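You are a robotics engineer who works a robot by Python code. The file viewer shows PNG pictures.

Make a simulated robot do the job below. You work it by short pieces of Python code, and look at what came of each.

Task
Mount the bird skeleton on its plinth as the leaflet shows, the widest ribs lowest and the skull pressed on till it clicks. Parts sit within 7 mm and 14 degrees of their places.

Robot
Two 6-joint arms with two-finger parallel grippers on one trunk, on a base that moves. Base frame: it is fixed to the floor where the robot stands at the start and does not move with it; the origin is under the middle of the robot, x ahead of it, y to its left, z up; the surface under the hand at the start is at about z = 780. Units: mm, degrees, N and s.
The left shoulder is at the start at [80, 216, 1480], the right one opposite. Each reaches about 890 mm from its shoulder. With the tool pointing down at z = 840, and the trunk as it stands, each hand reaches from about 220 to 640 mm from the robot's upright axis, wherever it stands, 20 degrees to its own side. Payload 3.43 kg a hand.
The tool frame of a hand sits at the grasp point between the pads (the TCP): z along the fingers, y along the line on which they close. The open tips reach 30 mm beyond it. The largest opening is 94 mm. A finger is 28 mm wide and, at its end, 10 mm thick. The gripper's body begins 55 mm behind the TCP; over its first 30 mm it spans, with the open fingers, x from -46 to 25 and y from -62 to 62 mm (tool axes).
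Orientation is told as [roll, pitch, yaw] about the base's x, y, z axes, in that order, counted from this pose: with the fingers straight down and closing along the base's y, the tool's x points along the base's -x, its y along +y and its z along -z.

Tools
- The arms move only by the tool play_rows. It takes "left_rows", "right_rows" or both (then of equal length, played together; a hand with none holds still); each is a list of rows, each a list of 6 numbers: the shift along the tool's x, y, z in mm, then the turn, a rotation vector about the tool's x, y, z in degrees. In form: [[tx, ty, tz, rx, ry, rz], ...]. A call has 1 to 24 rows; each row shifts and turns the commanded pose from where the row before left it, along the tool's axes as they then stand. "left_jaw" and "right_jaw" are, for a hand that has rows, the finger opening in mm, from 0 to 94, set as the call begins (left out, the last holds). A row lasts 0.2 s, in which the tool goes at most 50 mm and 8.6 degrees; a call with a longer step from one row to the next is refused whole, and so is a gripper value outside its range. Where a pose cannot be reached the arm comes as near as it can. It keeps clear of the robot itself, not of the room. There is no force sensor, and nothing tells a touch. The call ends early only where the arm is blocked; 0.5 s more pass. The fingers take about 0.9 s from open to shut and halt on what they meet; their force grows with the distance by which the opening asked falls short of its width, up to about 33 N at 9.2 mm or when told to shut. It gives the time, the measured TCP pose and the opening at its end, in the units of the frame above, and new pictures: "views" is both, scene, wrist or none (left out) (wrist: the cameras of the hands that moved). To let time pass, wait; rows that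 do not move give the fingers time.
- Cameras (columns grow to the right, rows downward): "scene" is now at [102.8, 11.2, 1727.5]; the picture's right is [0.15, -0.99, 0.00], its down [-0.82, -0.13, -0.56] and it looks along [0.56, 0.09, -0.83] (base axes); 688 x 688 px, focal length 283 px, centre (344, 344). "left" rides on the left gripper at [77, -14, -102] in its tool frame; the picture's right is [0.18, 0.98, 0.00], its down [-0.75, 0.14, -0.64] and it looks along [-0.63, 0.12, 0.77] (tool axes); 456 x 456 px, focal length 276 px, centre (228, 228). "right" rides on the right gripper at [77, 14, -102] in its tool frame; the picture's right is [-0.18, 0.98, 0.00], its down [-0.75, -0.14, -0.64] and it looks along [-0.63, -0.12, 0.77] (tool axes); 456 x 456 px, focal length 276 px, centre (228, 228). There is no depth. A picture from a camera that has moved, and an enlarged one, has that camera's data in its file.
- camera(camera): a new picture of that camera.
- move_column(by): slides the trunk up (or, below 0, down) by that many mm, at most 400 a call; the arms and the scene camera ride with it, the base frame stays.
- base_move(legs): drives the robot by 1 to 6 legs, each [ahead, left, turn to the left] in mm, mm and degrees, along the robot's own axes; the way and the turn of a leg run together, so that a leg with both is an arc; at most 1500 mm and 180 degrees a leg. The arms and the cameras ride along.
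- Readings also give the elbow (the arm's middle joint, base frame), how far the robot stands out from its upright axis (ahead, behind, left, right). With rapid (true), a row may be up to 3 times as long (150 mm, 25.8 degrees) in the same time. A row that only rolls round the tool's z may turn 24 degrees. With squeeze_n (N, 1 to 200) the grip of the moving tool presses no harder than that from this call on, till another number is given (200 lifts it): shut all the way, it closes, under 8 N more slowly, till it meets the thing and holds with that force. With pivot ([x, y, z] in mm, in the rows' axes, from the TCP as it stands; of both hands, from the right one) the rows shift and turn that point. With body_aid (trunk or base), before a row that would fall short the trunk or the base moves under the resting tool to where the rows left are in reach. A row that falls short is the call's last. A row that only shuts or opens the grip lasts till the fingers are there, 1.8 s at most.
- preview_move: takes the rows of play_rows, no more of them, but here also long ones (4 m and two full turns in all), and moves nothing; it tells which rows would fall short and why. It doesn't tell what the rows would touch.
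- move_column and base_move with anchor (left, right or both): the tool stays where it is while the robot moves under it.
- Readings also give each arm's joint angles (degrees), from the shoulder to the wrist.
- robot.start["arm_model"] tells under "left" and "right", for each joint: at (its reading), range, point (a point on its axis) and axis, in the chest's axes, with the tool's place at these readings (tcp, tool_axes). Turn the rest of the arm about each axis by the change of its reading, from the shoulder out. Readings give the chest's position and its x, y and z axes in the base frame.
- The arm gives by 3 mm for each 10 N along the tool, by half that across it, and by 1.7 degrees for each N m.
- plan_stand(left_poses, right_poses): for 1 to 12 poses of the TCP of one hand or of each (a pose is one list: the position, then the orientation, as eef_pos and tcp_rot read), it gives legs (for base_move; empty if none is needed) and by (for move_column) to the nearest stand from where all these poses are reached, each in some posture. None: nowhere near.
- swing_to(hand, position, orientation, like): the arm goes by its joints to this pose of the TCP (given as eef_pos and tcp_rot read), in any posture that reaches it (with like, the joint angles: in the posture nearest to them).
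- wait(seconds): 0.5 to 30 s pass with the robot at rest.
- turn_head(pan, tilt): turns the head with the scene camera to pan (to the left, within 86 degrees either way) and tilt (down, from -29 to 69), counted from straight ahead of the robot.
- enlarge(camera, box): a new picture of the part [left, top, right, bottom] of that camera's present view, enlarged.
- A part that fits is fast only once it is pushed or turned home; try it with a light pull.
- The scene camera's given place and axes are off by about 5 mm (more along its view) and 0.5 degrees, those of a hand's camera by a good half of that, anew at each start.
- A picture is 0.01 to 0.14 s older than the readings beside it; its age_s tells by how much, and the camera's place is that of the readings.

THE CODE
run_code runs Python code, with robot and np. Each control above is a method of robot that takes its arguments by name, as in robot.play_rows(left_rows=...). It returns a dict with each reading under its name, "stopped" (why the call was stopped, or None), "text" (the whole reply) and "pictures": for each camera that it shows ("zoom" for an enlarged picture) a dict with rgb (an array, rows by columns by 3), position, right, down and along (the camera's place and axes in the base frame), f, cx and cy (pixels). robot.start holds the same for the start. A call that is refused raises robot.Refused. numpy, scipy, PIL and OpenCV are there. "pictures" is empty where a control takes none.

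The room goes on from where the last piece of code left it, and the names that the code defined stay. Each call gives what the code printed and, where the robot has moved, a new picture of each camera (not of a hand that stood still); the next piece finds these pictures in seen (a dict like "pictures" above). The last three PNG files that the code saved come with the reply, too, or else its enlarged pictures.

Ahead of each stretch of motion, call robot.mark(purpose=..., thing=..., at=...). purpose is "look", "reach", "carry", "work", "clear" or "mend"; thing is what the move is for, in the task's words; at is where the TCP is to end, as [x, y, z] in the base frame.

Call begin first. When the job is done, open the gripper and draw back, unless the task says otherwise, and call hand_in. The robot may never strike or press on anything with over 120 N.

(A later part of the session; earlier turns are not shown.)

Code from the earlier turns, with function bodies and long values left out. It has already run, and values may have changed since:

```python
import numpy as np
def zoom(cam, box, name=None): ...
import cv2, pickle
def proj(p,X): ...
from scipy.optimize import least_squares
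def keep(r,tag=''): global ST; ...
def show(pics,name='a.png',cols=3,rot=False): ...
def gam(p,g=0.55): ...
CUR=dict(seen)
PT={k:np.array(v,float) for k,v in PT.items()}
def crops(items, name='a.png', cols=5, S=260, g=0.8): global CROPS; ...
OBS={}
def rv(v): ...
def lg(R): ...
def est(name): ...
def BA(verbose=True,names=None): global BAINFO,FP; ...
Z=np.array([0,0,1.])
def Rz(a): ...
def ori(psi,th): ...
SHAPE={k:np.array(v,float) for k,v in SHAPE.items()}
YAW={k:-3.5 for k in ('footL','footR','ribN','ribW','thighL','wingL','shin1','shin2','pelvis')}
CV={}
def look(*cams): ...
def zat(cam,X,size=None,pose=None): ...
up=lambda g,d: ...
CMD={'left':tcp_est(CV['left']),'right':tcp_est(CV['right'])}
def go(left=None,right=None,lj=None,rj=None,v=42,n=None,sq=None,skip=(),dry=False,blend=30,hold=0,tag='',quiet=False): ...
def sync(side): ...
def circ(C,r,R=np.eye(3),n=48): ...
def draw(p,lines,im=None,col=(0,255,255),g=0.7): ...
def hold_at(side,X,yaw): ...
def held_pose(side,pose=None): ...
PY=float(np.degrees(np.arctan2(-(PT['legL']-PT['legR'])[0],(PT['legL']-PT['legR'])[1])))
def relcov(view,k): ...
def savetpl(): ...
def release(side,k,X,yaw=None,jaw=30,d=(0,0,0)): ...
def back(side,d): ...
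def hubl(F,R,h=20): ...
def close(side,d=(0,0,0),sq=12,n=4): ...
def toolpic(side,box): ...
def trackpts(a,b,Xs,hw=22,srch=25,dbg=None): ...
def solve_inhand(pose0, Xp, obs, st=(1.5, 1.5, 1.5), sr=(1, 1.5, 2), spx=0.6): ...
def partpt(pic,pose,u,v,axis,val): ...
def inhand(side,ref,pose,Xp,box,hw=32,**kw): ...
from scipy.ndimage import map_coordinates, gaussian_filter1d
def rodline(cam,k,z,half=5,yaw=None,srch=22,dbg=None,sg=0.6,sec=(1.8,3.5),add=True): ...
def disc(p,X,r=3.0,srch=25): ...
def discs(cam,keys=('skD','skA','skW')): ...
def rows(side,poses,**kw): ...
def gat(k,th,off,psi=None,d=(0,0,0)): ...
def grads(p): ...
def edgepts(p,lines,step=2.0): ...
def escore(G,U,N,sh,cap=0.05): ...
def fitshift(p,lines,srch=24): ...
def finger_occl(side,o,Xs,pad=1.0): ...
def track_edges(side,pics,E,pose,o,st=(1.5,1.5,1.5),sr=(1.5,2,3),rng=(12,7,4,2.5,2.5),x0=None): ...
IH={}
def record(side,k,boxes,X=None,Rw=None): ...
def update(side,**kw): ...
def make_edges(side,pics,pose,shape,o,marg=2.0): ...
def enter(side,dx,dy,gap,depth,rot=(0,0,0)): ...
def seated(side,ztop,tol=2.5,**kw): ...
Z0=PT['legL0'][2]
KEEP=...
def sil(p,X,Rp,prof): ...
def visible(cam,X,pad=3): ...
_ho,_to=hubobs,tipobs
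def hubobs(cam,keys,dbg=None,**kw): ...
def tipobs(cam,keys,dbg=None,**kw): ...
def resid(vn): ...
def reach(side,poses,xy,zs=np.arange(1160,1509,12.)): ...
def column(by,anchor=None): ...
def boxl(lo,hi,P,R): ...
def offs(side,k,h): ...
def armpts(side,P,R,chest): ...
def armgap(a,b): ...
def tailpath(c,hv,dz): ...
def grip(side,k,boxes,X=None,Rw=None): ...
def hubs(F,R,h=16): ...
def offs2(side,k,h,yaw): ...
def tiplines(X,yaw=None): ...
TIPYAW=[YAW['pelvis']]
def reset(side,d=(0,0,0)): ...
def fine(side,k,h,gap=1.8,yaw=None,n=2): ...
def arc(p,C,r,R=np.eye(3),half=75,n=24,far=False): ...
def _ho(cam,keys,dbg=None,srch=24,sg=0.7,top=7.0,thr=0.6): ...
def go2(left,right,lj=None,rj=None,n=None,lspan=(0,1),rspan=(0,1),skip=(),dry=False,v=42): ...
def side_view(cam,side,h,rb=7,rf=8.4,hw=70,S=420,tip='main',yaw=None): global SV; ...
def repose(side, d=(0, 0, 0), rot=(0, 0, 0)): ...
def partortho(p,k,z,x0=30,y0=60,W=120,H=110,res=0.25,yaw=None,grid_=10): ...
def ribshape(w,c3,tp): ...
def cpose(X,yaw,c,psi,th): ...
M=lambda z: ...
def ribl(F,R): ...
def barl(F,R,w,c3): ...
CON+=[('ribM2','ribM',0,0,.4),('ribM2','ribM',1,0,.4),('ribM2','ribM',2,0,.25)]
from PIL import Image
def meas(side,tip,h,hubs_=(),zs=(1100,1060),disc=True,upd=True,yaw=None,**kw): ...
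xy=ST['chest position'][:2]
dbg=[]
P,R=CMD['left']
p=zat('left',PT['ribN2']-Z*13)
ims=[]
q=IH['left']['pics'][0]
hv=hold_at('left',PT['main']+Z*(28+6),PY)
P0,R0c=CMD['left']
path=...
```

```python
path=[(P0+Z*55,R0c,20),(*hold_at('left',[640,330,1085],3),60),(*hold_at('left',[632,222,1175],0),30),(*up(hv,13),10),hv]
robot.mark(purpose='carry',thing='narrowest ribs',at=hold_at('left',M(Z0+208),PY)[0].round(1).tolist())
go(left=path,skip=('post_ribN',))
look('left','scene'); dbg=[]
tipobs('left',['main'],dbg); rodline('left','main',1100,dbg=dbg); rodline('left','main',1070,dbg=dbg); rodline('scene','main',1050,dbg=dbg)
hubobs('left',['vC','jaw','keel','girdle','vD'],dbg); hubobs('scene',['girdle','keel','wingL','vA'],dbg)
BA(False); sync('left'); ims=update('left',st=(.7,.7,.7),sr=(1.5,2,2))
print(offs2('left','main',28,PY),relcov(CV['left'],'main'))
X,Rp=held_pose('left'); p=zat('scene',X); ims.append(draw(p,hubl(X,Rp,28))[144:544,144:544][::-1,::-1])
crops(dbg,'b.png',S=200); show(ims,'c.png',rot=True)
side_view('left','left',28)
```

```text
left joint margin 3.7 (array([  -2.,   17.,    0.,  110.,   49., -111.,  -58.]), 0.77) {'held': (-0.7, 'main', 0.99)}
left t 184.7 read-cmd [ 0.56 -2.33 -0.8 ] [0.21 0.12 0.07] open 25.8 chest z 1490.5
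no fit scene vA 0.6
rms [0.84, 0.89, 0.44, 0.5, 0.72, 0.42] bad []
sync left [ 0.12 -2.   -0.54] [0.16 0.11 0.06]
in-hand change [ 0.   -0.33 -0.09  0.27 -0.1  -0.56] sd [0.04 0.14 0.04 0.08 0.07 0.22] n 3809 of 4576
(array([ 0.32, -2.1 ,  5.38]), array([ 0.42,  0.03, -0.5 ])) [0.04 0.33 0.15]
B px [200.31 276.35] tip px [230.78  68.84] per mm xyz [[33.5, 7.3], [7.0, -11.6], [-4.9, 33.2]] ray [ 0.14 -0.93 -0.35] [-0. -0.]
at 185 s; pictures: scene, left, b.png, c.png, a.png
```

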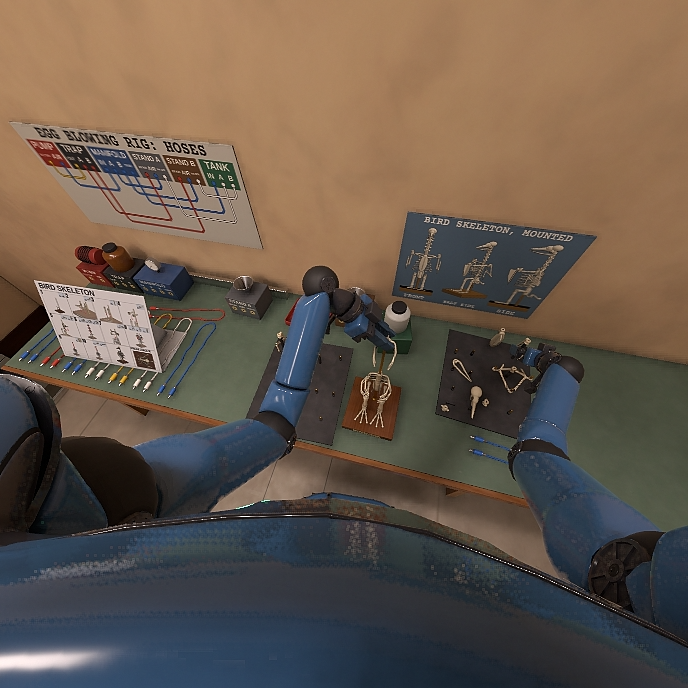

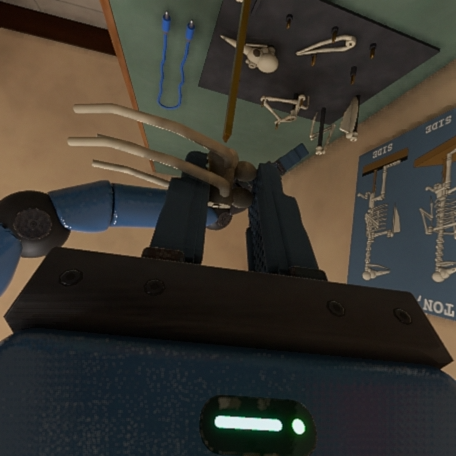

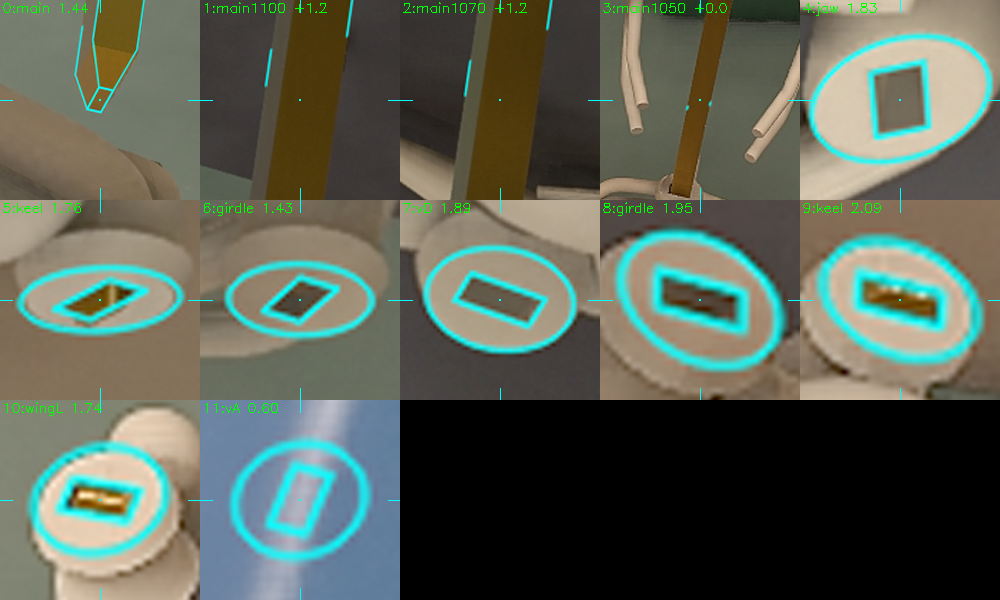

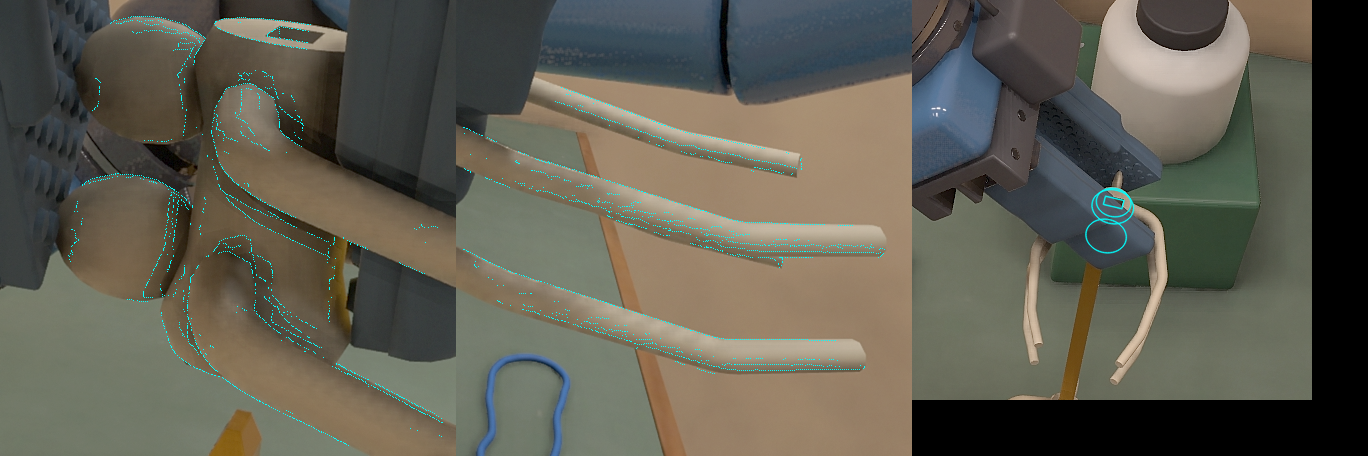

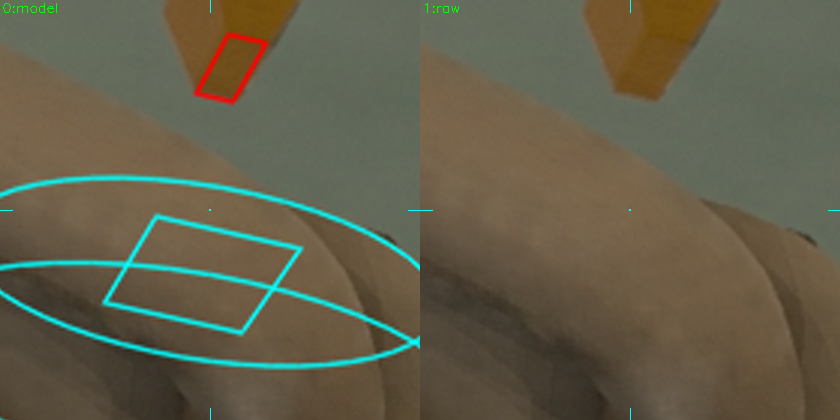

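```python
fine('left','main',28,gap=2.4)
look('left'); dbg=[]
rodline('left','main',1100,dbg=dbg); rodline('left','main',1070,dbg=dbg); rodline('left','main',1120,half=3,dbg=dbg)
hubobs('left',['jaw','keel','girdle','vD'],dbg)
BA(False); sync('left'); e,tl=offs2('left','main',28,PY); print(e,tl)
side_view('left','left',28)
if abs(e[0])<1.0 and abs(e[1])<1.3:
    enter('left',-e[0],-e[1],e[2],8)
    look('left'); rodline('left','main',1100,dbg=dbg); rodline('left','main',1070,dbg=dbg); hubobs('left',['jaw','keel','girdle','vD'])
    BA(False); sync('left'); ims=update('left',st=(.7,.7,.7),sr=(1.5,2,2)); print(offs2('left','main',28,PY)); show(ims,'c.png',rot=True)
crops(dbg,'b.png',S=200)
```

```text
left t 185.5 read-cmd [1.58 0.16 0.41] [-0.03  0.   -0.09] open 25.7  
rms [0.85, 0.89, 0.44, 0.48, 0.72, 0.41] bad []
sync left [0.78 0.8  0.62] [-0.04 -0.08  0.02]
[0.66 0.87 3.02] [-0.03 -0.08  0.02]
B px [200.33 276.57] tip px [186.55 181.32] per mm xyz [[33.5, 7.3], [7.3, -11.3], [-4.8, 33.3]] ray [ 0.15 -0.93 -0.34] [-0.  0.]
left t 186.8 read-cmd [ 0.37  0.64 -0.19] [-0.19  0.02 -0.14] open 25.7  
rms [0.84, 0.89, 0.44, 0.48, 0.72, 0.4] bad []
sync left [ 0.06  0.53 -0.29] [-0.17 -0.05 -0.07]
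in-hand change [ 0.   -0.39 -0.09  0.29 -0.1  -0.56] sd [0.04 0.14 0.04 0.08 0.07 0.22] n 3760 of 4576
(array([ 0.  ,  0.39, -8.26]), array([-0.19, -0.16, -0.05]))
at 187 s; pictures: scene, left, a.png, c.png, b.png
```

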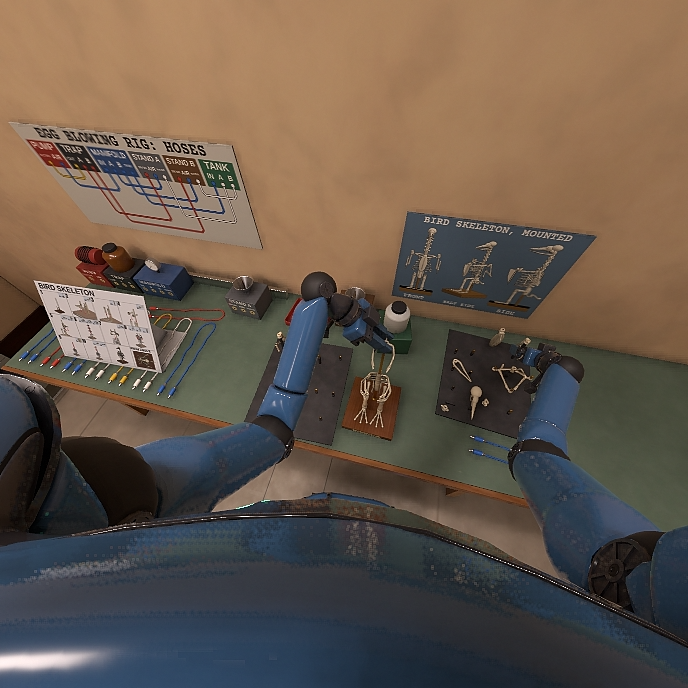

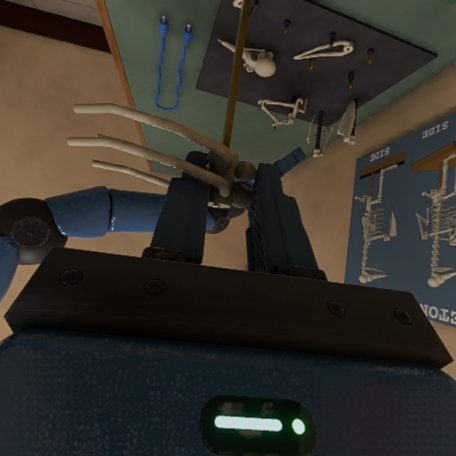

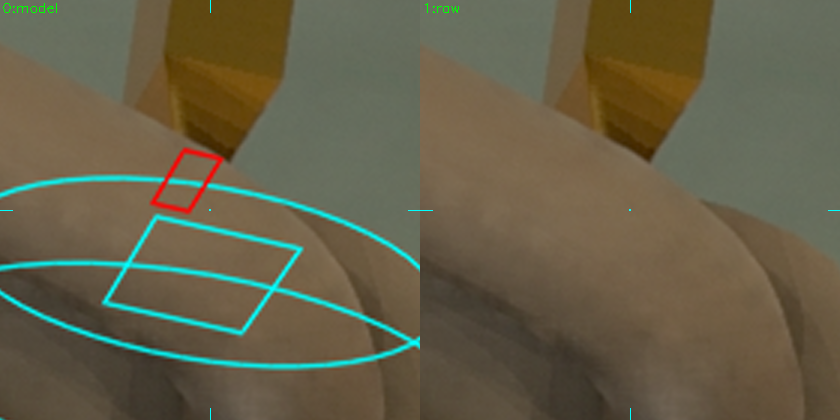

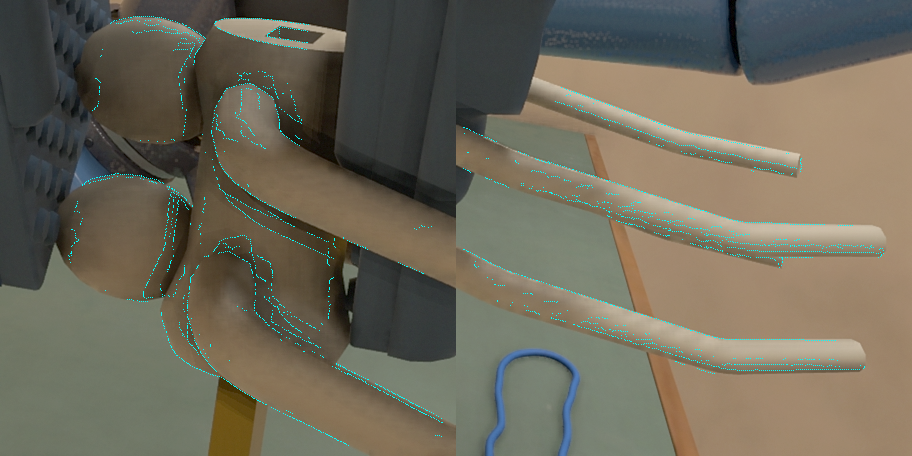

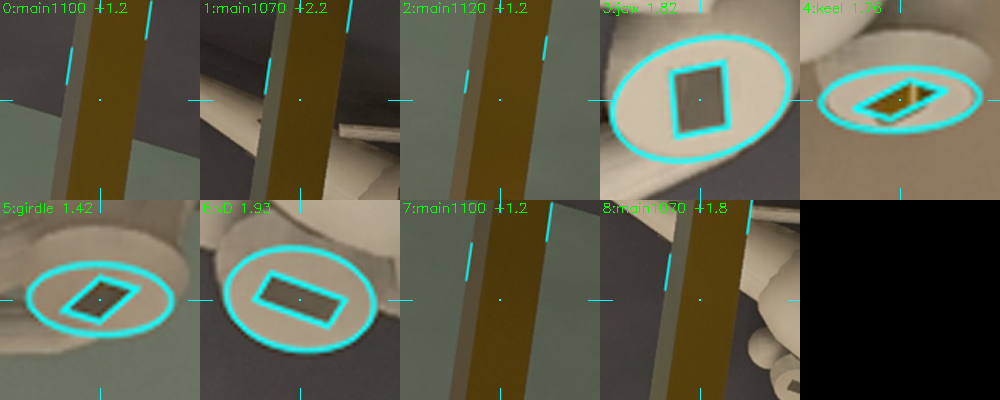

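```python
seat=hold_at('left',M(Z0+207.6),PY)
go(left=[seat],skip=('main',),v=25)
look('left','scene'); dbg=[]
hubobs('left',['jaw','keel','girdle','vD'],dbg)
BA(False); sync('left'); ims=update('left',st=(1,.7,1.5))
X,Rp=held_pose('left'); print('top above Z0',X[2]-Z0,X[:2]-PT['main'][:2],lg(Rp@Rz(PY).T))
z=zoom('left',[175,100,285,210]); s=zat('scene',M(Z0+190)); show([gam(z,.6)[::-1,::-1],gam(s,.8)],'a.png'); crops(dbg,'b.png',S=200)
```

```text
left joint margin 9.0  {'tipA': (4.6, 'ribM', 0.97), 'tipB': (0.3, 'ribM', 0.97), 'held': (-11.1, 'ribM', 0.97)}
left t 188.7 read-cmd [ 0.29 -0.68  1.12] [-0.12 -0.21 -0.18] open 25.7 chest z 1490.6
rms [0.86, 0.89, 0.57, 0.44, 0.73, 0.4] bad [(('l84', 'jaw'), [3.8, 2.2]), (('l84', 'keel'), [3.7, 0.3]), (('l84', 'vD'), [-9.1, -2.6])]
sync left [-0.39  0.77  1.4 ] [-0.11 -0.12 -0.16]
in-hand change [-0.07 -0.33 -0.07  0.24 -0.07 -0.51] sd [0.04 0.14 0.04 0.08 0.07 0.21] n 3887 of 4576
top above Z0 209.03167289088447 [-0.49  0.92] [-0.15 -0.08 -0.11]
at 189 s; pictures: scene, left, a.png, b.png
```

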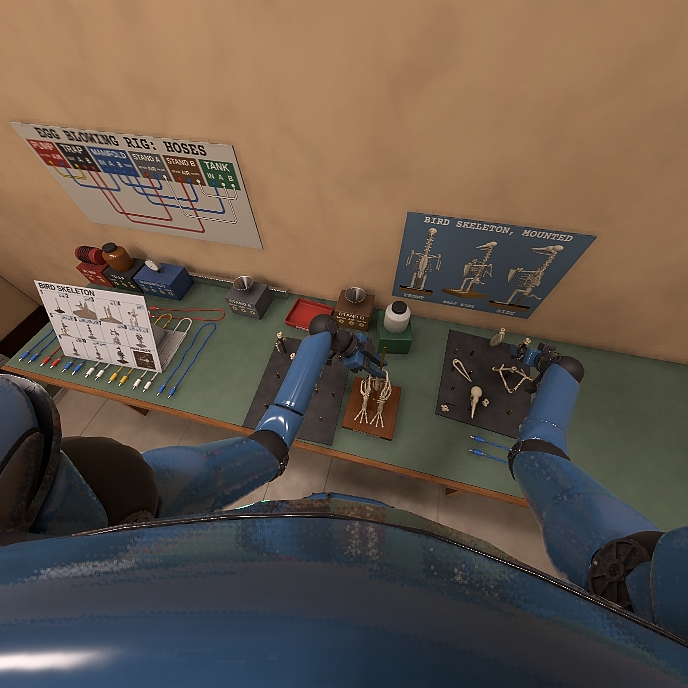

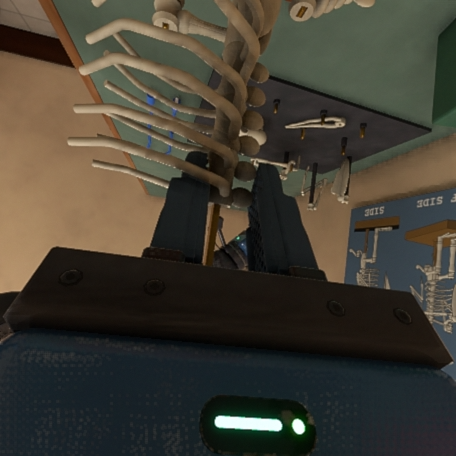

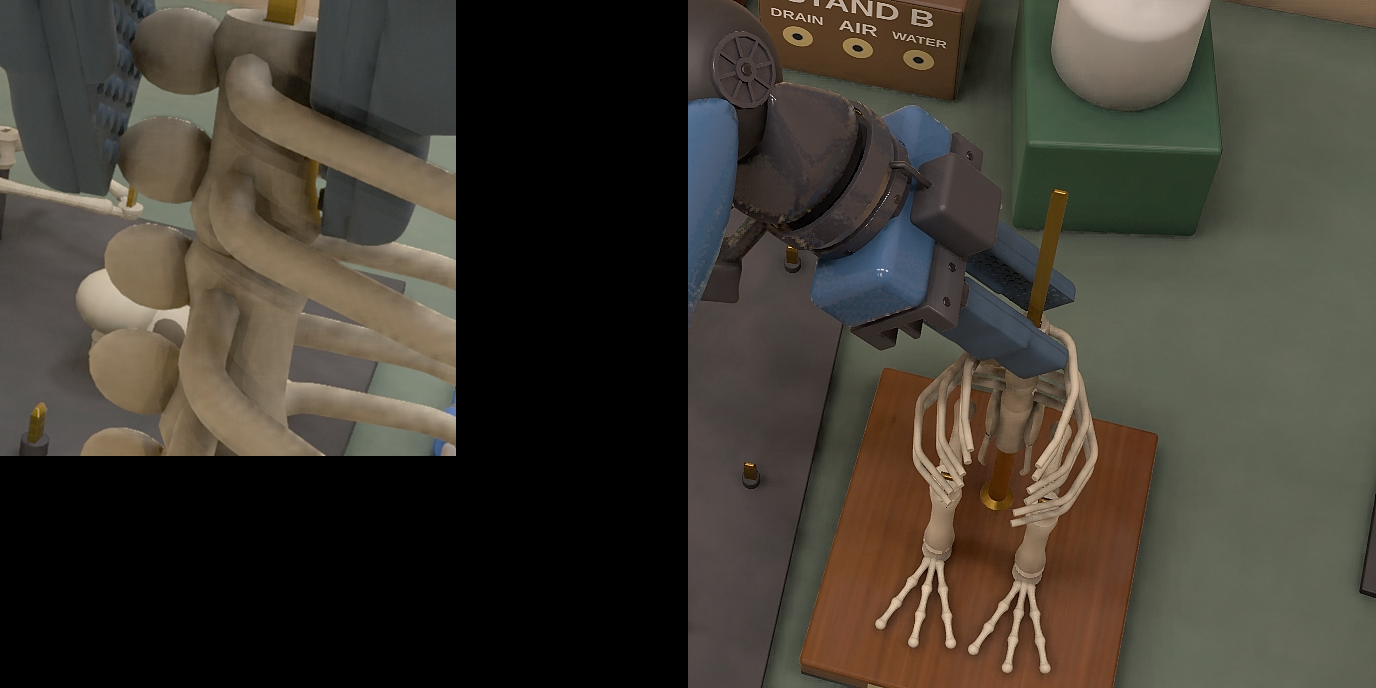

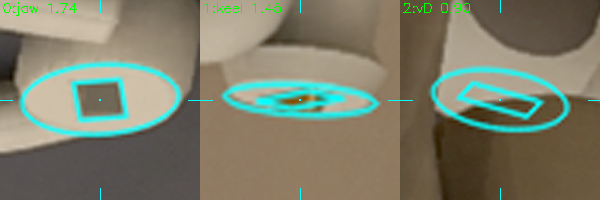

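```python
OBS.pop((CV['left'],'vD'))
release('left','ribN',M(Z0+208.3),jaw=36)
print(np.round(SHAPE['wingL'],0)[::3].tolist())
k=KEEP['wingL_side']; print(type(k))
look('right')
a=zoom('right',[160,30,340,210])
show([gam(k if isinstance(k,dict) else k[0],.7),gam(a,.7)],'a.png',rot=True)
xy=ST['chest position'][:2]
for psi,th in [(0,45),(0,35),(0,55),(-20,45)]:
    c=(1,0,-8); g=cpose(PT['wingL'],-3,c,psi,th); X=M(Z0+230-2)+Rz(PY)@[-15,60,0]
    print(psi,th,reach('left',[g,up(g,40)],xy),reach('left',[cpose(X,PY,c,psi,th),cpose(X+Z*35,PY,c,psi,th)],xy))
```

```text
released 189.5 35.8
[[0.0, 0.0, -3.0, 8.0], [15.0, 0.0, -13.0, 5.0], [21.0, 1.0, -28.0, 5.0], [27.0, 2.0, -43.0, 5.0], [32.0, 3.0, -57.0, 5.0], [38.0, 4.0, -72.0, 5.0], [42.0, 5.0, -82.0, 5.0], [29.0, 7.0, -74.0, 5.0], [16.0, 8.0, -66.0, 5.0], [3.0, 10.0, -58.0, 5.0], [-9.0, 12.0, -50.0, 5.0], [-18.0, 13.0, -45.0, 5.0], [-16.0, 13.0, -60.0, 5.0], [-14.0, 14.0, -75.0, 5.0], [-12.0, 14.0, -90.0, 5.0], [-9.0, 15.0, -105.0, 5.0]]
<class 'tuple'>
Traceback (most recent call last):
  File "code130", line 8, in <module>
    show([gam(k if isinstance(k,dict) else k[0],.7),gam(a,.7)],'a.png',rot=True)
          ~~~^^^^^^^^^^^^^^^^^^^^^^^^^^^^^^^^^^^^^^
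  File "code17", line 16, in gam
    return (255*(im/255.)**g).astype(np.uint8)
                 ~~^~~~~
TypeError: unsupported operand type(s) for /: 'str' and 'float'
at 190 s; pictures: scene, left, 1201_zoom.png
```

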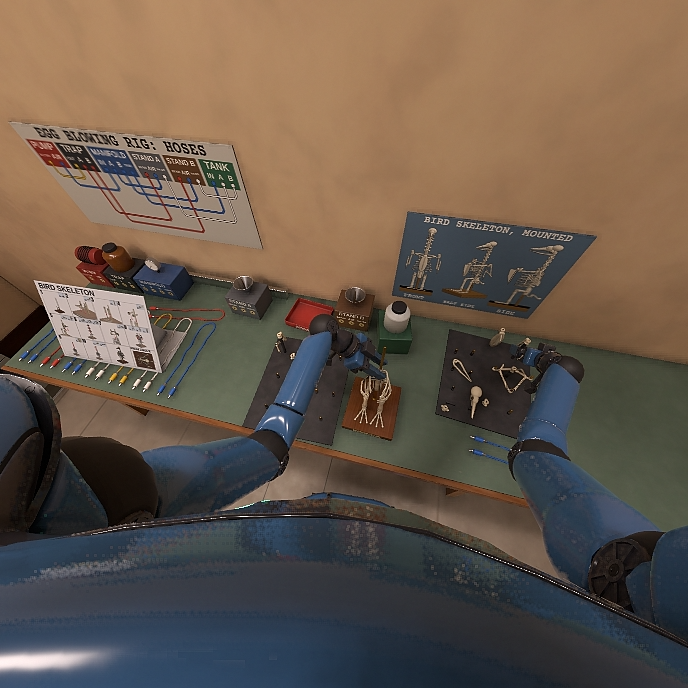

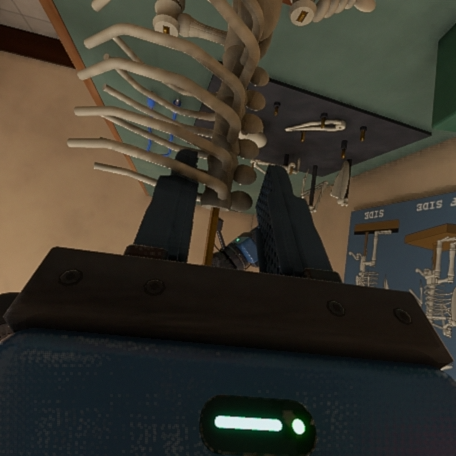

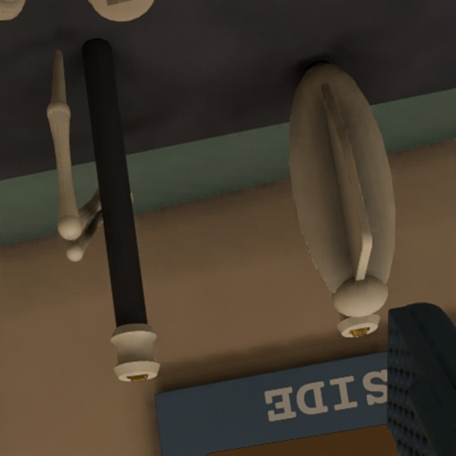

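```python
print([type(x) for x in k]); kp=[x for x in k if isinstance(x,dict)][0]
KEEP['wingR_keel_r']=a
show([gam(kp,.7)],'a.png',rot=True)
xy=ST['chest position'][:2]
for psi,th in [(0,45),(0,35),(0,55),(-20,45)]:
    c=(1,0,-8); g=cpose(PT['wingL'],-3,c,psi,th); X=M(Z0+230-2)+Rz(PY)@[-15,60,0]
    print(psi,th,reach('left',[g,up(g,40)],xy),reach('left',[cpose(X,PY,c,psi,th),cpose(X+Z*35,PY,c,psi,th)],xy))
gW=cpose(PT['wingL'],-3,(1,0,-8),0,45)
LW=[(*back('left',70),25),(np.array([690,380,1085.]),ori(-40,45),70),up(gW,88)]
go(left=LW,dry=True)
```

```text
[<class 'str'>, <class 'dict'>]
0 45 1160-1508(42) 1304-1508(19)
0 35 1160-1508(39) 1364-1508(21)
0 55 1160-1508(38) 1232-1508(16)
-20 45 1160-1508(39) 1292-1508(27)
left joint margin 15.2  {'tipA': (4.0, 'ribN', 0.0), 'tipB': (2.3, 'ribN', 0.0), 'fingB': (1.5, 'ribN', 0.0)}
rows 18 {'left': (551, array([14.2, 30.8, 31.8,  5.2,  0. ,  5.2]))} every row is in reach
at 190 s; pictures: scene, a.png
```

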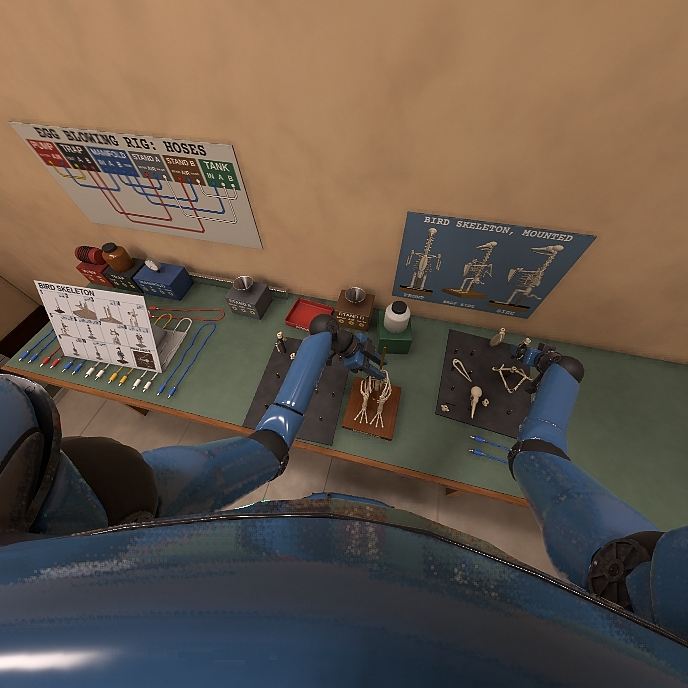

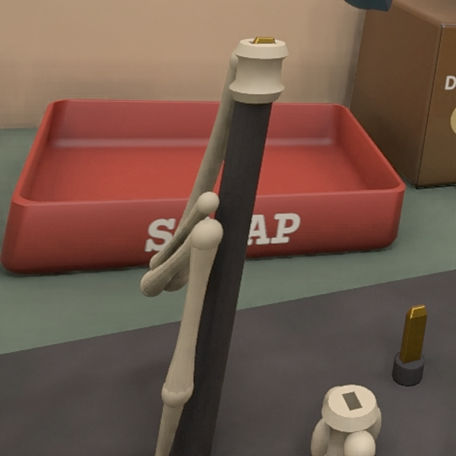

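```python
robot.mark(purpose='clear',thing='narrowest ribs',at=up(gW,88)[0].round(1).tolist())
go(left=LW)
gG=cpose(PT['girdle'],YAW['girdle'],(1,0,-9),0,45)
robot.mark(purpose='reach',thing='shoulder girdle',at=gG[0].round(1).tolist())
column(-46)
look('left','right','scene'); dbg=[]
hubobs('right',['girdle','jaw'],dbg); hubobs('right',['keel','wingR'],dbg,top=6.5); hubobs('left',['wingL'],dbg,top=6.5); discs('left')
hubobs('scene',['vA','vB','vC','vD'],dbg); tipobs('scene',['main'],dbg); discs('scene')
BA(False); sync('left'); sync('right'); crops(dbg,'b.png',S=200)
s=zat('scene',M(Z0+190)); show([gam(s,.8),gam(zoom('right',[110,0,350,240]),.7)[::-1,::-1]],'a.png')
```

```text
left joint margin 15.2  {'tipA': (4.0, 'ribN', 0.0), 'tipB': (2.3, 'ribN', 0.0), 'fingB': (1.5, 'ribN', 0.0)}
left t 193.5 read-cmd [-0.86 -1.07  0.47] [0.37 0.38 0.45] open 35.8 chest z 1490.5
left read-cmd [-1.16  0.33  1.57] [0.3  0.38 0.28]
right read-cmd [-0.93  0.39  0.55] [ 0.03 -0.01 -0.1 ]
t 194.7 chest [126.6, 181.4, 1445.0] 
discs ['skD']
discs ['skD', 'skA', 'skW']
rms [0.83, 0.88, 0.44, 0.47, 0.73, 0.4] bad []
sync left [-0.49  0.2   1.19] [0.44 0.39 0.31]
sync right [-0.38  0.42 -0.  ] [ 0.08 -0.06 -0.08]
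at 195 s; pictures: scene, right, left, b.png, a.png
```

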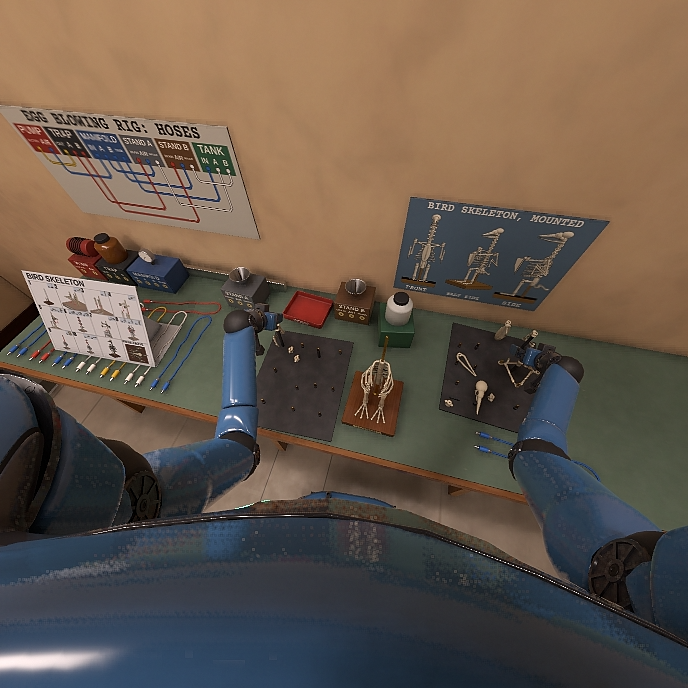

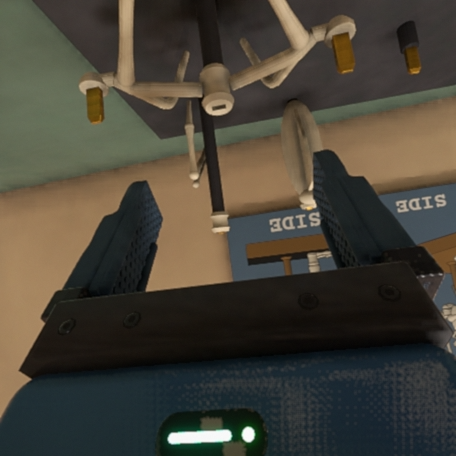

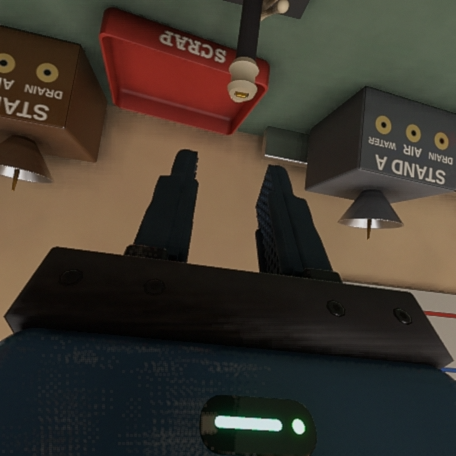

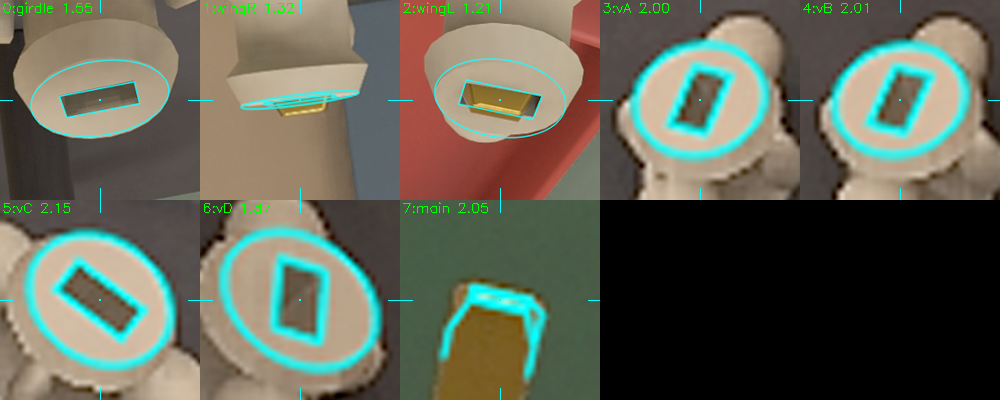

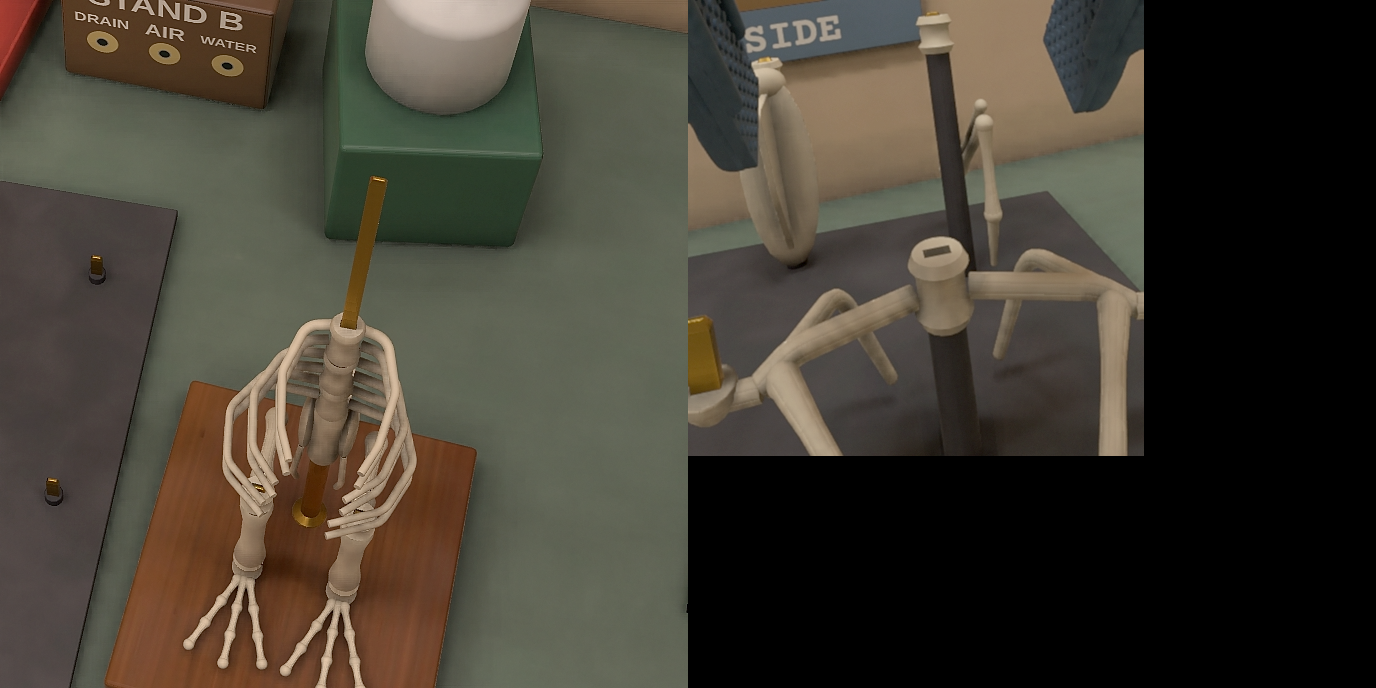

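```python
Rg=Rz(YAW['girdle'])
PT['gpL']=PT['girdle']+Rg@[-15,60,-0.5]; PT['gpR']=PT['girdle']+Rg@[-15,-60,-0.5]; PT['gpK']=PT['girdle']+Rg@[-81,0,-10]
TIPYAW[0]=YAW['girdle']; dbg=[]
_to('right',['gpL','gpR'],dbg,srch=60); _to('scene',['gpL','gpK'],dbg,srch=20); TIPYAW[0]=PY
crops(dbg,'b.png',S=300)
```

```text
at 195 s; pictures: b.png
```

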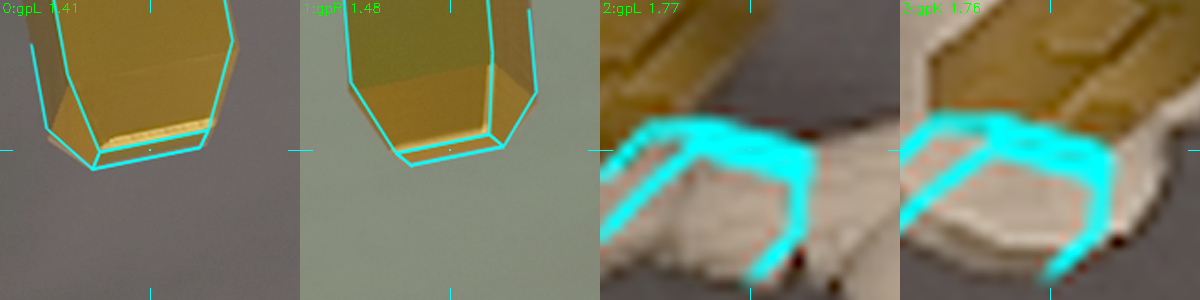

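```python
for k in ('gpL','gpK'): OBS.pop((CV['scene'],k))
p=zat('scene',PT['girdle']+Rg@[-35,20,0]); 
pr,Rr=est(CV['right']); n=OBS[CV['right'],'gpL']; d=Rr@np.r_[n[:2],1]
L=[np.array([pr+d*t for t in (110,170)])]
ts=np.arange(100,170,10); 
im=draw(p,L)
for t in ts:
    X=pr+d*t; u=proj(p,X); cv2.circle(im,(int(u[0]),int(u[1])),2,(255,0,0),-1); print(t,(Rg.T@(X-PT['girdle'])).round(1),u.round(1))
print(proj(p,PT['gpK']))
im2=cv2.resize(im[150:550,150:550],None,fx=2.5,fy=2.5,interpolation=cv2.INTER_CUBIC); show([im2]); pG=p
```

```text
100 [-37.3  51.1  17. ] [300.6 319.3]
110 [-27.3  55.   11. ] [288.6 307.8]
120 [-17.3  58.9   5. ] [276.8 296.6]
130 [-7.4 62.8 -1. ] [265.4 285.7]
140 [ 2.6 66.7 -7. ] [254.1 274.9]
150 [ 12.6  70.6 -13. ] [243.2 264.5]
160 [ 22.5  74.5 -19. ] [232.4 254.2]
[373.92 436.33]
at 195 s; pictures: a.png
```

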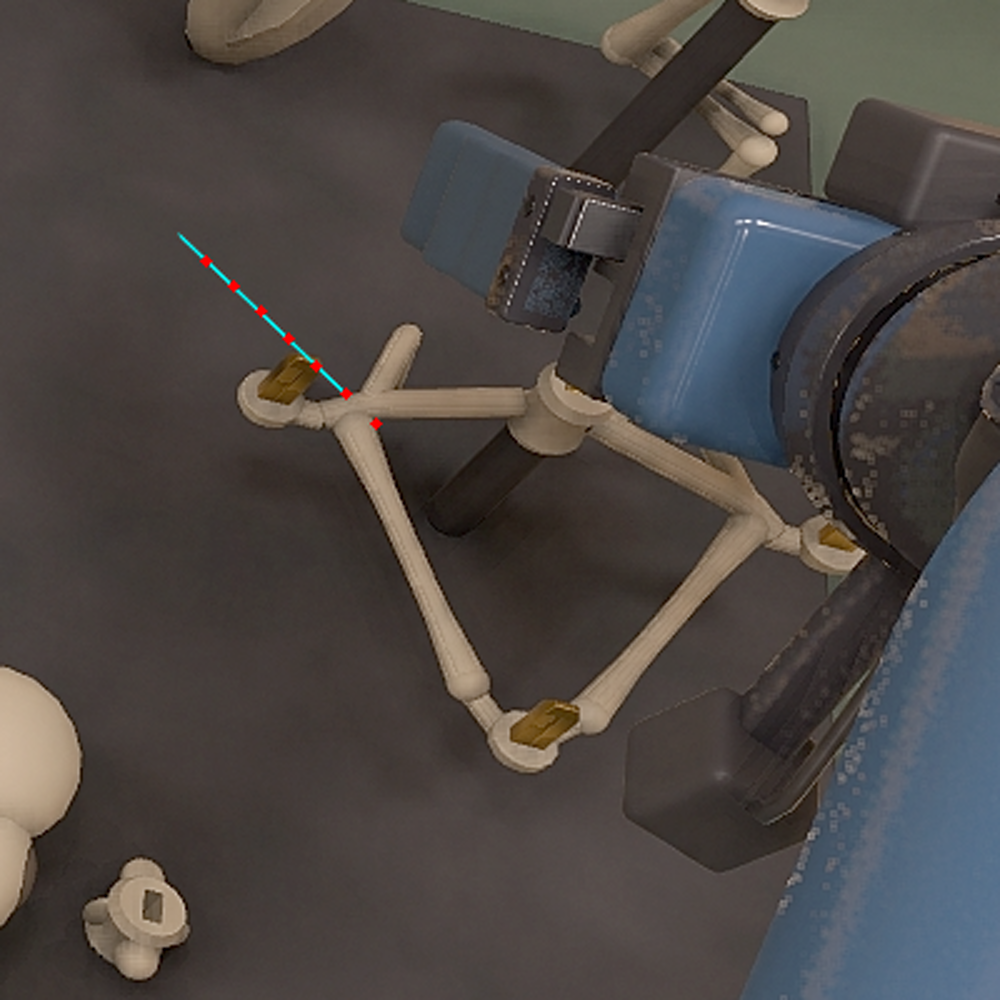

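```python
PT['gpL']=PT['girdle']+Rg@[-14.4,60,3.3]; PT['gpR']=PT['girdle']+Rg@[-14.4,-60,3.3]; PT['gpK']=PT['girdle']+Rg@[-81,0,-8.5]
TIPYAW[0]=YAW['girdle']; dbg=[]
_to('right',['gpL','gpR'],dbg,srch=40); _to('scene',['gpL'],dbg,srch=6); TIPYAW[0]=PY
CON.append(('gpL','gpR',2,0,0.7))
BA(False); sync('right')
for k in ('gpL','gpR'): print(k,Rg.T@(PT[k]-PT['girdle']))
gG=cpose(PT['girdle'],YAW['girdle'],(0.5,0,-8.8),0,45)
go(right=[(*up(gG,14),5),gG],rj=34,n=6)
look('right'); TIPYAW[0]=YAW['girdle']; _to('right',['gpL','gpR'],dbg,srch=40); TIPYAW[0]=PY; _ho('right',['girdle'],dbg,srch=40)
BA(False); sync('right')
for k in ('gpL','gpR'): print(k,Rg.T@(PT[k]-PT['girdle']))
P,R=CMD['right']; print('corner in part',Rg.T@(P+R@[13.5,0,29.7]-PT['girdle']),lg(R@gG[1].T))
crops(dbg,'b.png',S=220); show([gam(zoom('right',[170,110,300,240]),.7)],'a.png',rot=True)
```

```text
rms [0.83, 0.88, 0.44, 0.47, 0.73, 0.4] bad []
sync right [-0.1   0.04  0.03] [-0.01  0.    0.  ]
gpL [-14.71  59.98   3.32]
gpR [-13.69 -60.47   3.32]
right joint margin 14.6  {'tipA': (2.2, 'girdle', 0.94), 'tipB': (2.2, 'girdle', 0.94)}
right t 196.3 read-cmd [-0.23 -0.48  0.04] [-0.19  0.14 -0.01] open 45.2 chest z 1445.0
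rms [0.83, 0.88, 0.44, 0.46, 0.72, 0.41] bad []
sync right [-0.47 -0.62  0.36] [-0.23  0.01  0.01]
gpL [-15.74  59.68   4.07]
gpR [-13.71 -60.46   3.32]
corner in part [ 0.09 -0.78 -8.36] [-0.23  0.01  0.01]
at 196 s; pictures: scene, right, b.png, a.png
```

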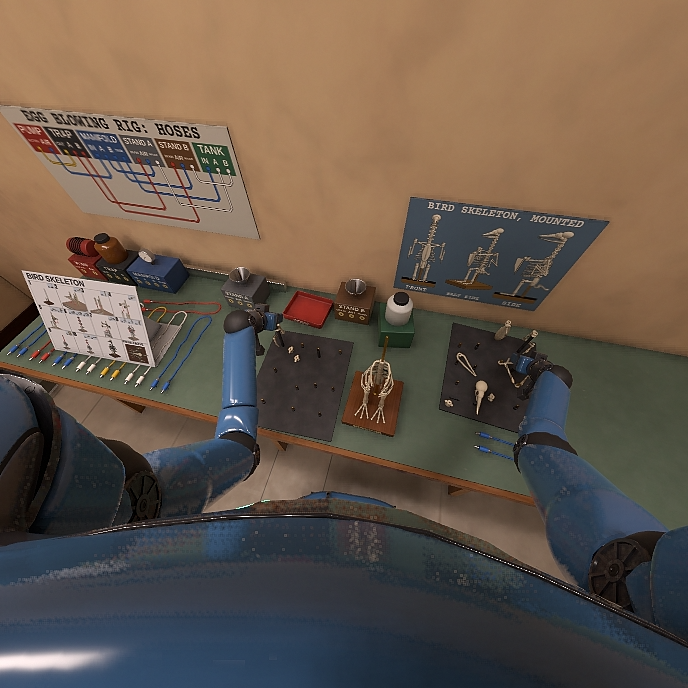

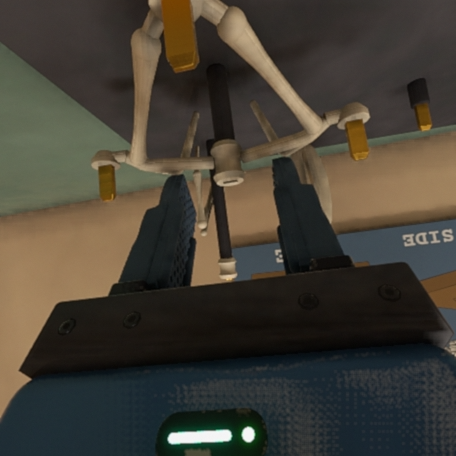

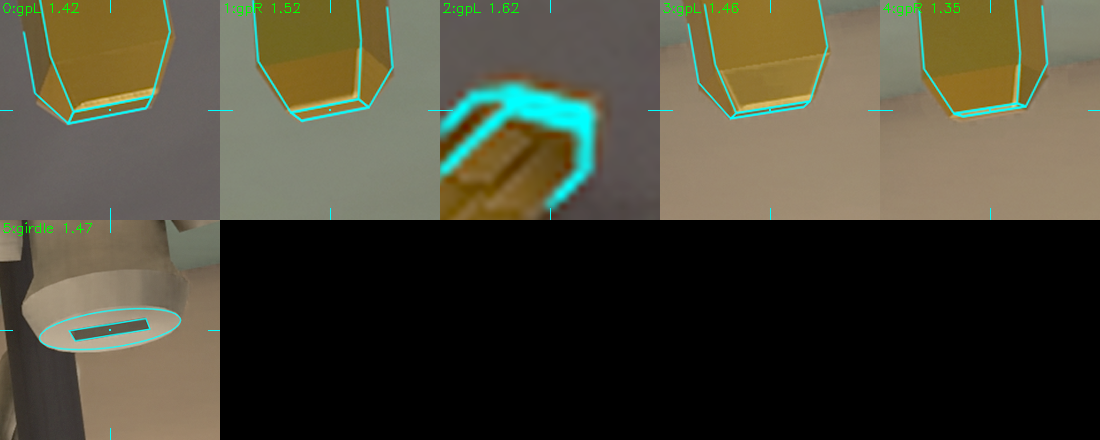

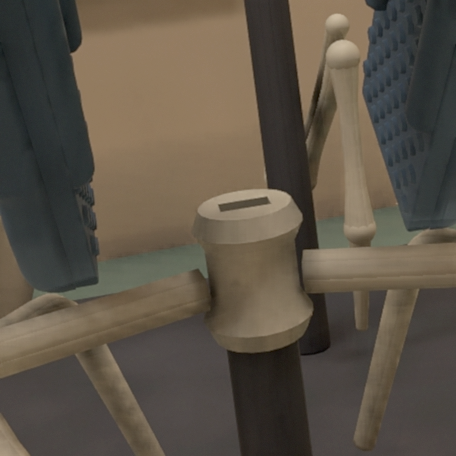

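```python
r=robot.camera(camera='right'); print({k:v for k,v in r.items() if 'open' in k or k=='time'}); print(ST['right_opening'])
show([gam(r['pictures']['right'],.7),gam(zoom('right',[150,110,320,280]),.7)],'a.png',rot=True)
```

```text
{}
45.2
at 196 s; pictures: a.png
```

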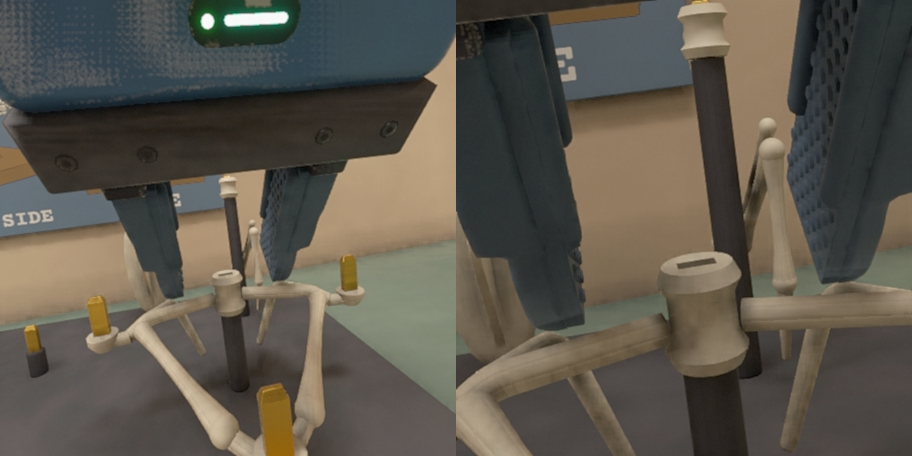

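```python
close('right',d=Rg@[0.4,0.7,0],sq=24,n=4)
def topfit(cam,X,yaw,r0=7.0,srch=3.0,size=None,skipang=None,p=None,pitch0=0,roll0=0):
    p=p or zat(cam,X,size); im=np.log(p['rgb'].astype(np.float32)+15); x=np.array([0,0,r0,roll0,pitch0],float)
    a=np.linspace(0,2*np.pi,120,endpoint=False)
    if skipang: a=a[~skipang(np.degrees(a))]
    def pts(x,aa): 
        Rr=Rz(yaw)@rv([x[3],x[4],0]); return proj(p,X+np.c_[x[2]*np.cos(aa),x[2]*np.sin(aa),0*aa]@Rr.T)+x[:2]
    for rg in (srch*2.5,srch,srch*.7):
        u=pts(x,a); t=pts(x,a+1e-3)-u; t/=np.linalg.norm(t,axis=1)[:,None]; N=np.c_[t[:,1],-t[:,0]]; ss=np.arange(-rg-3,rg+3.01,.25); Q=u[:,None]+ss[None,:,None]*N[:,None]-.5
        pr=np.stack([map_coordinates(im[...,j],[Q[...,1],Q[...,0]],order=1,mode='nearest') for j in range(3)],-1); g=np.linalg.norm(gaussian_filter1d(pr,3,axis=1,order=1),axis=2); g[:,np.abs(ss)>rg]=0
        e=u+ss[g.argmax(1)][:,None]*N
        s=least_squares(lambda x:((pts(x,a)-e)*N).sum(1),x,loss='cauchy',f_scale=.6); x=s.x
    sd=np.sqrt(np.diag(np.linalg.inv(s.jac.T@s.jac)))*.5
    o=gam(p,.7)
    for q in e: o[int(np.clip(q[1],0,o.shape[0]-1)),int(np.clip(q[0],0,o.shape[1]-1))]=(0,255,255)
    print('topfit shift',x[:2].round(1),'r',x[2].round(2),'roll,pitch',x[3:].round(2),'sd',sd[3:].round(2)); return x,o
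look('right'); dbg=[]
TIPYAW[0]=YAW['girdle']; _to('right',['gpL','gpR'],dbg,srch=40); TIPYAW[0]=PY; _ho('right',['girdle'],dbg,srch=40)
BA(False); sync('right'); print(resid(CV['right']))
x,o=topfit('right',PT['girdle'],YAW['girdle'])
P,R=CMD['right']; print('corner in part',Rg.T@(P+R@[13.5,0,29.7]-PT['girdle']),lg(R@gG[1].T))
crops(dbg,'b.png',S=220); show([o,gam(CUR['right'],.7)],'a.png',rot=True)
```

```text
closed 198.4 14.6
rms [0.84, 0.88, 0.45, 0.46, 0.71, 0.4] bad []
sync right [ 0.48 -0.19  0.19] [ 0.16 -0.35 -0.07]
{'gpL': [-0.1, 0.5], 'gpR': [-0.7, -0.8], 'girdle': [0.8, 0.2]}
topfit shift [-0.5 -0.2] r 7.05 roll,pitch [-0.05 -0.63] sd [0.08 0.1 ]
corner in part [ 1.15 -0.04 -8.13] [-0.06 -0.34 -0.06]
at 198 s; pictures: scene, right, b.png, a.png
```

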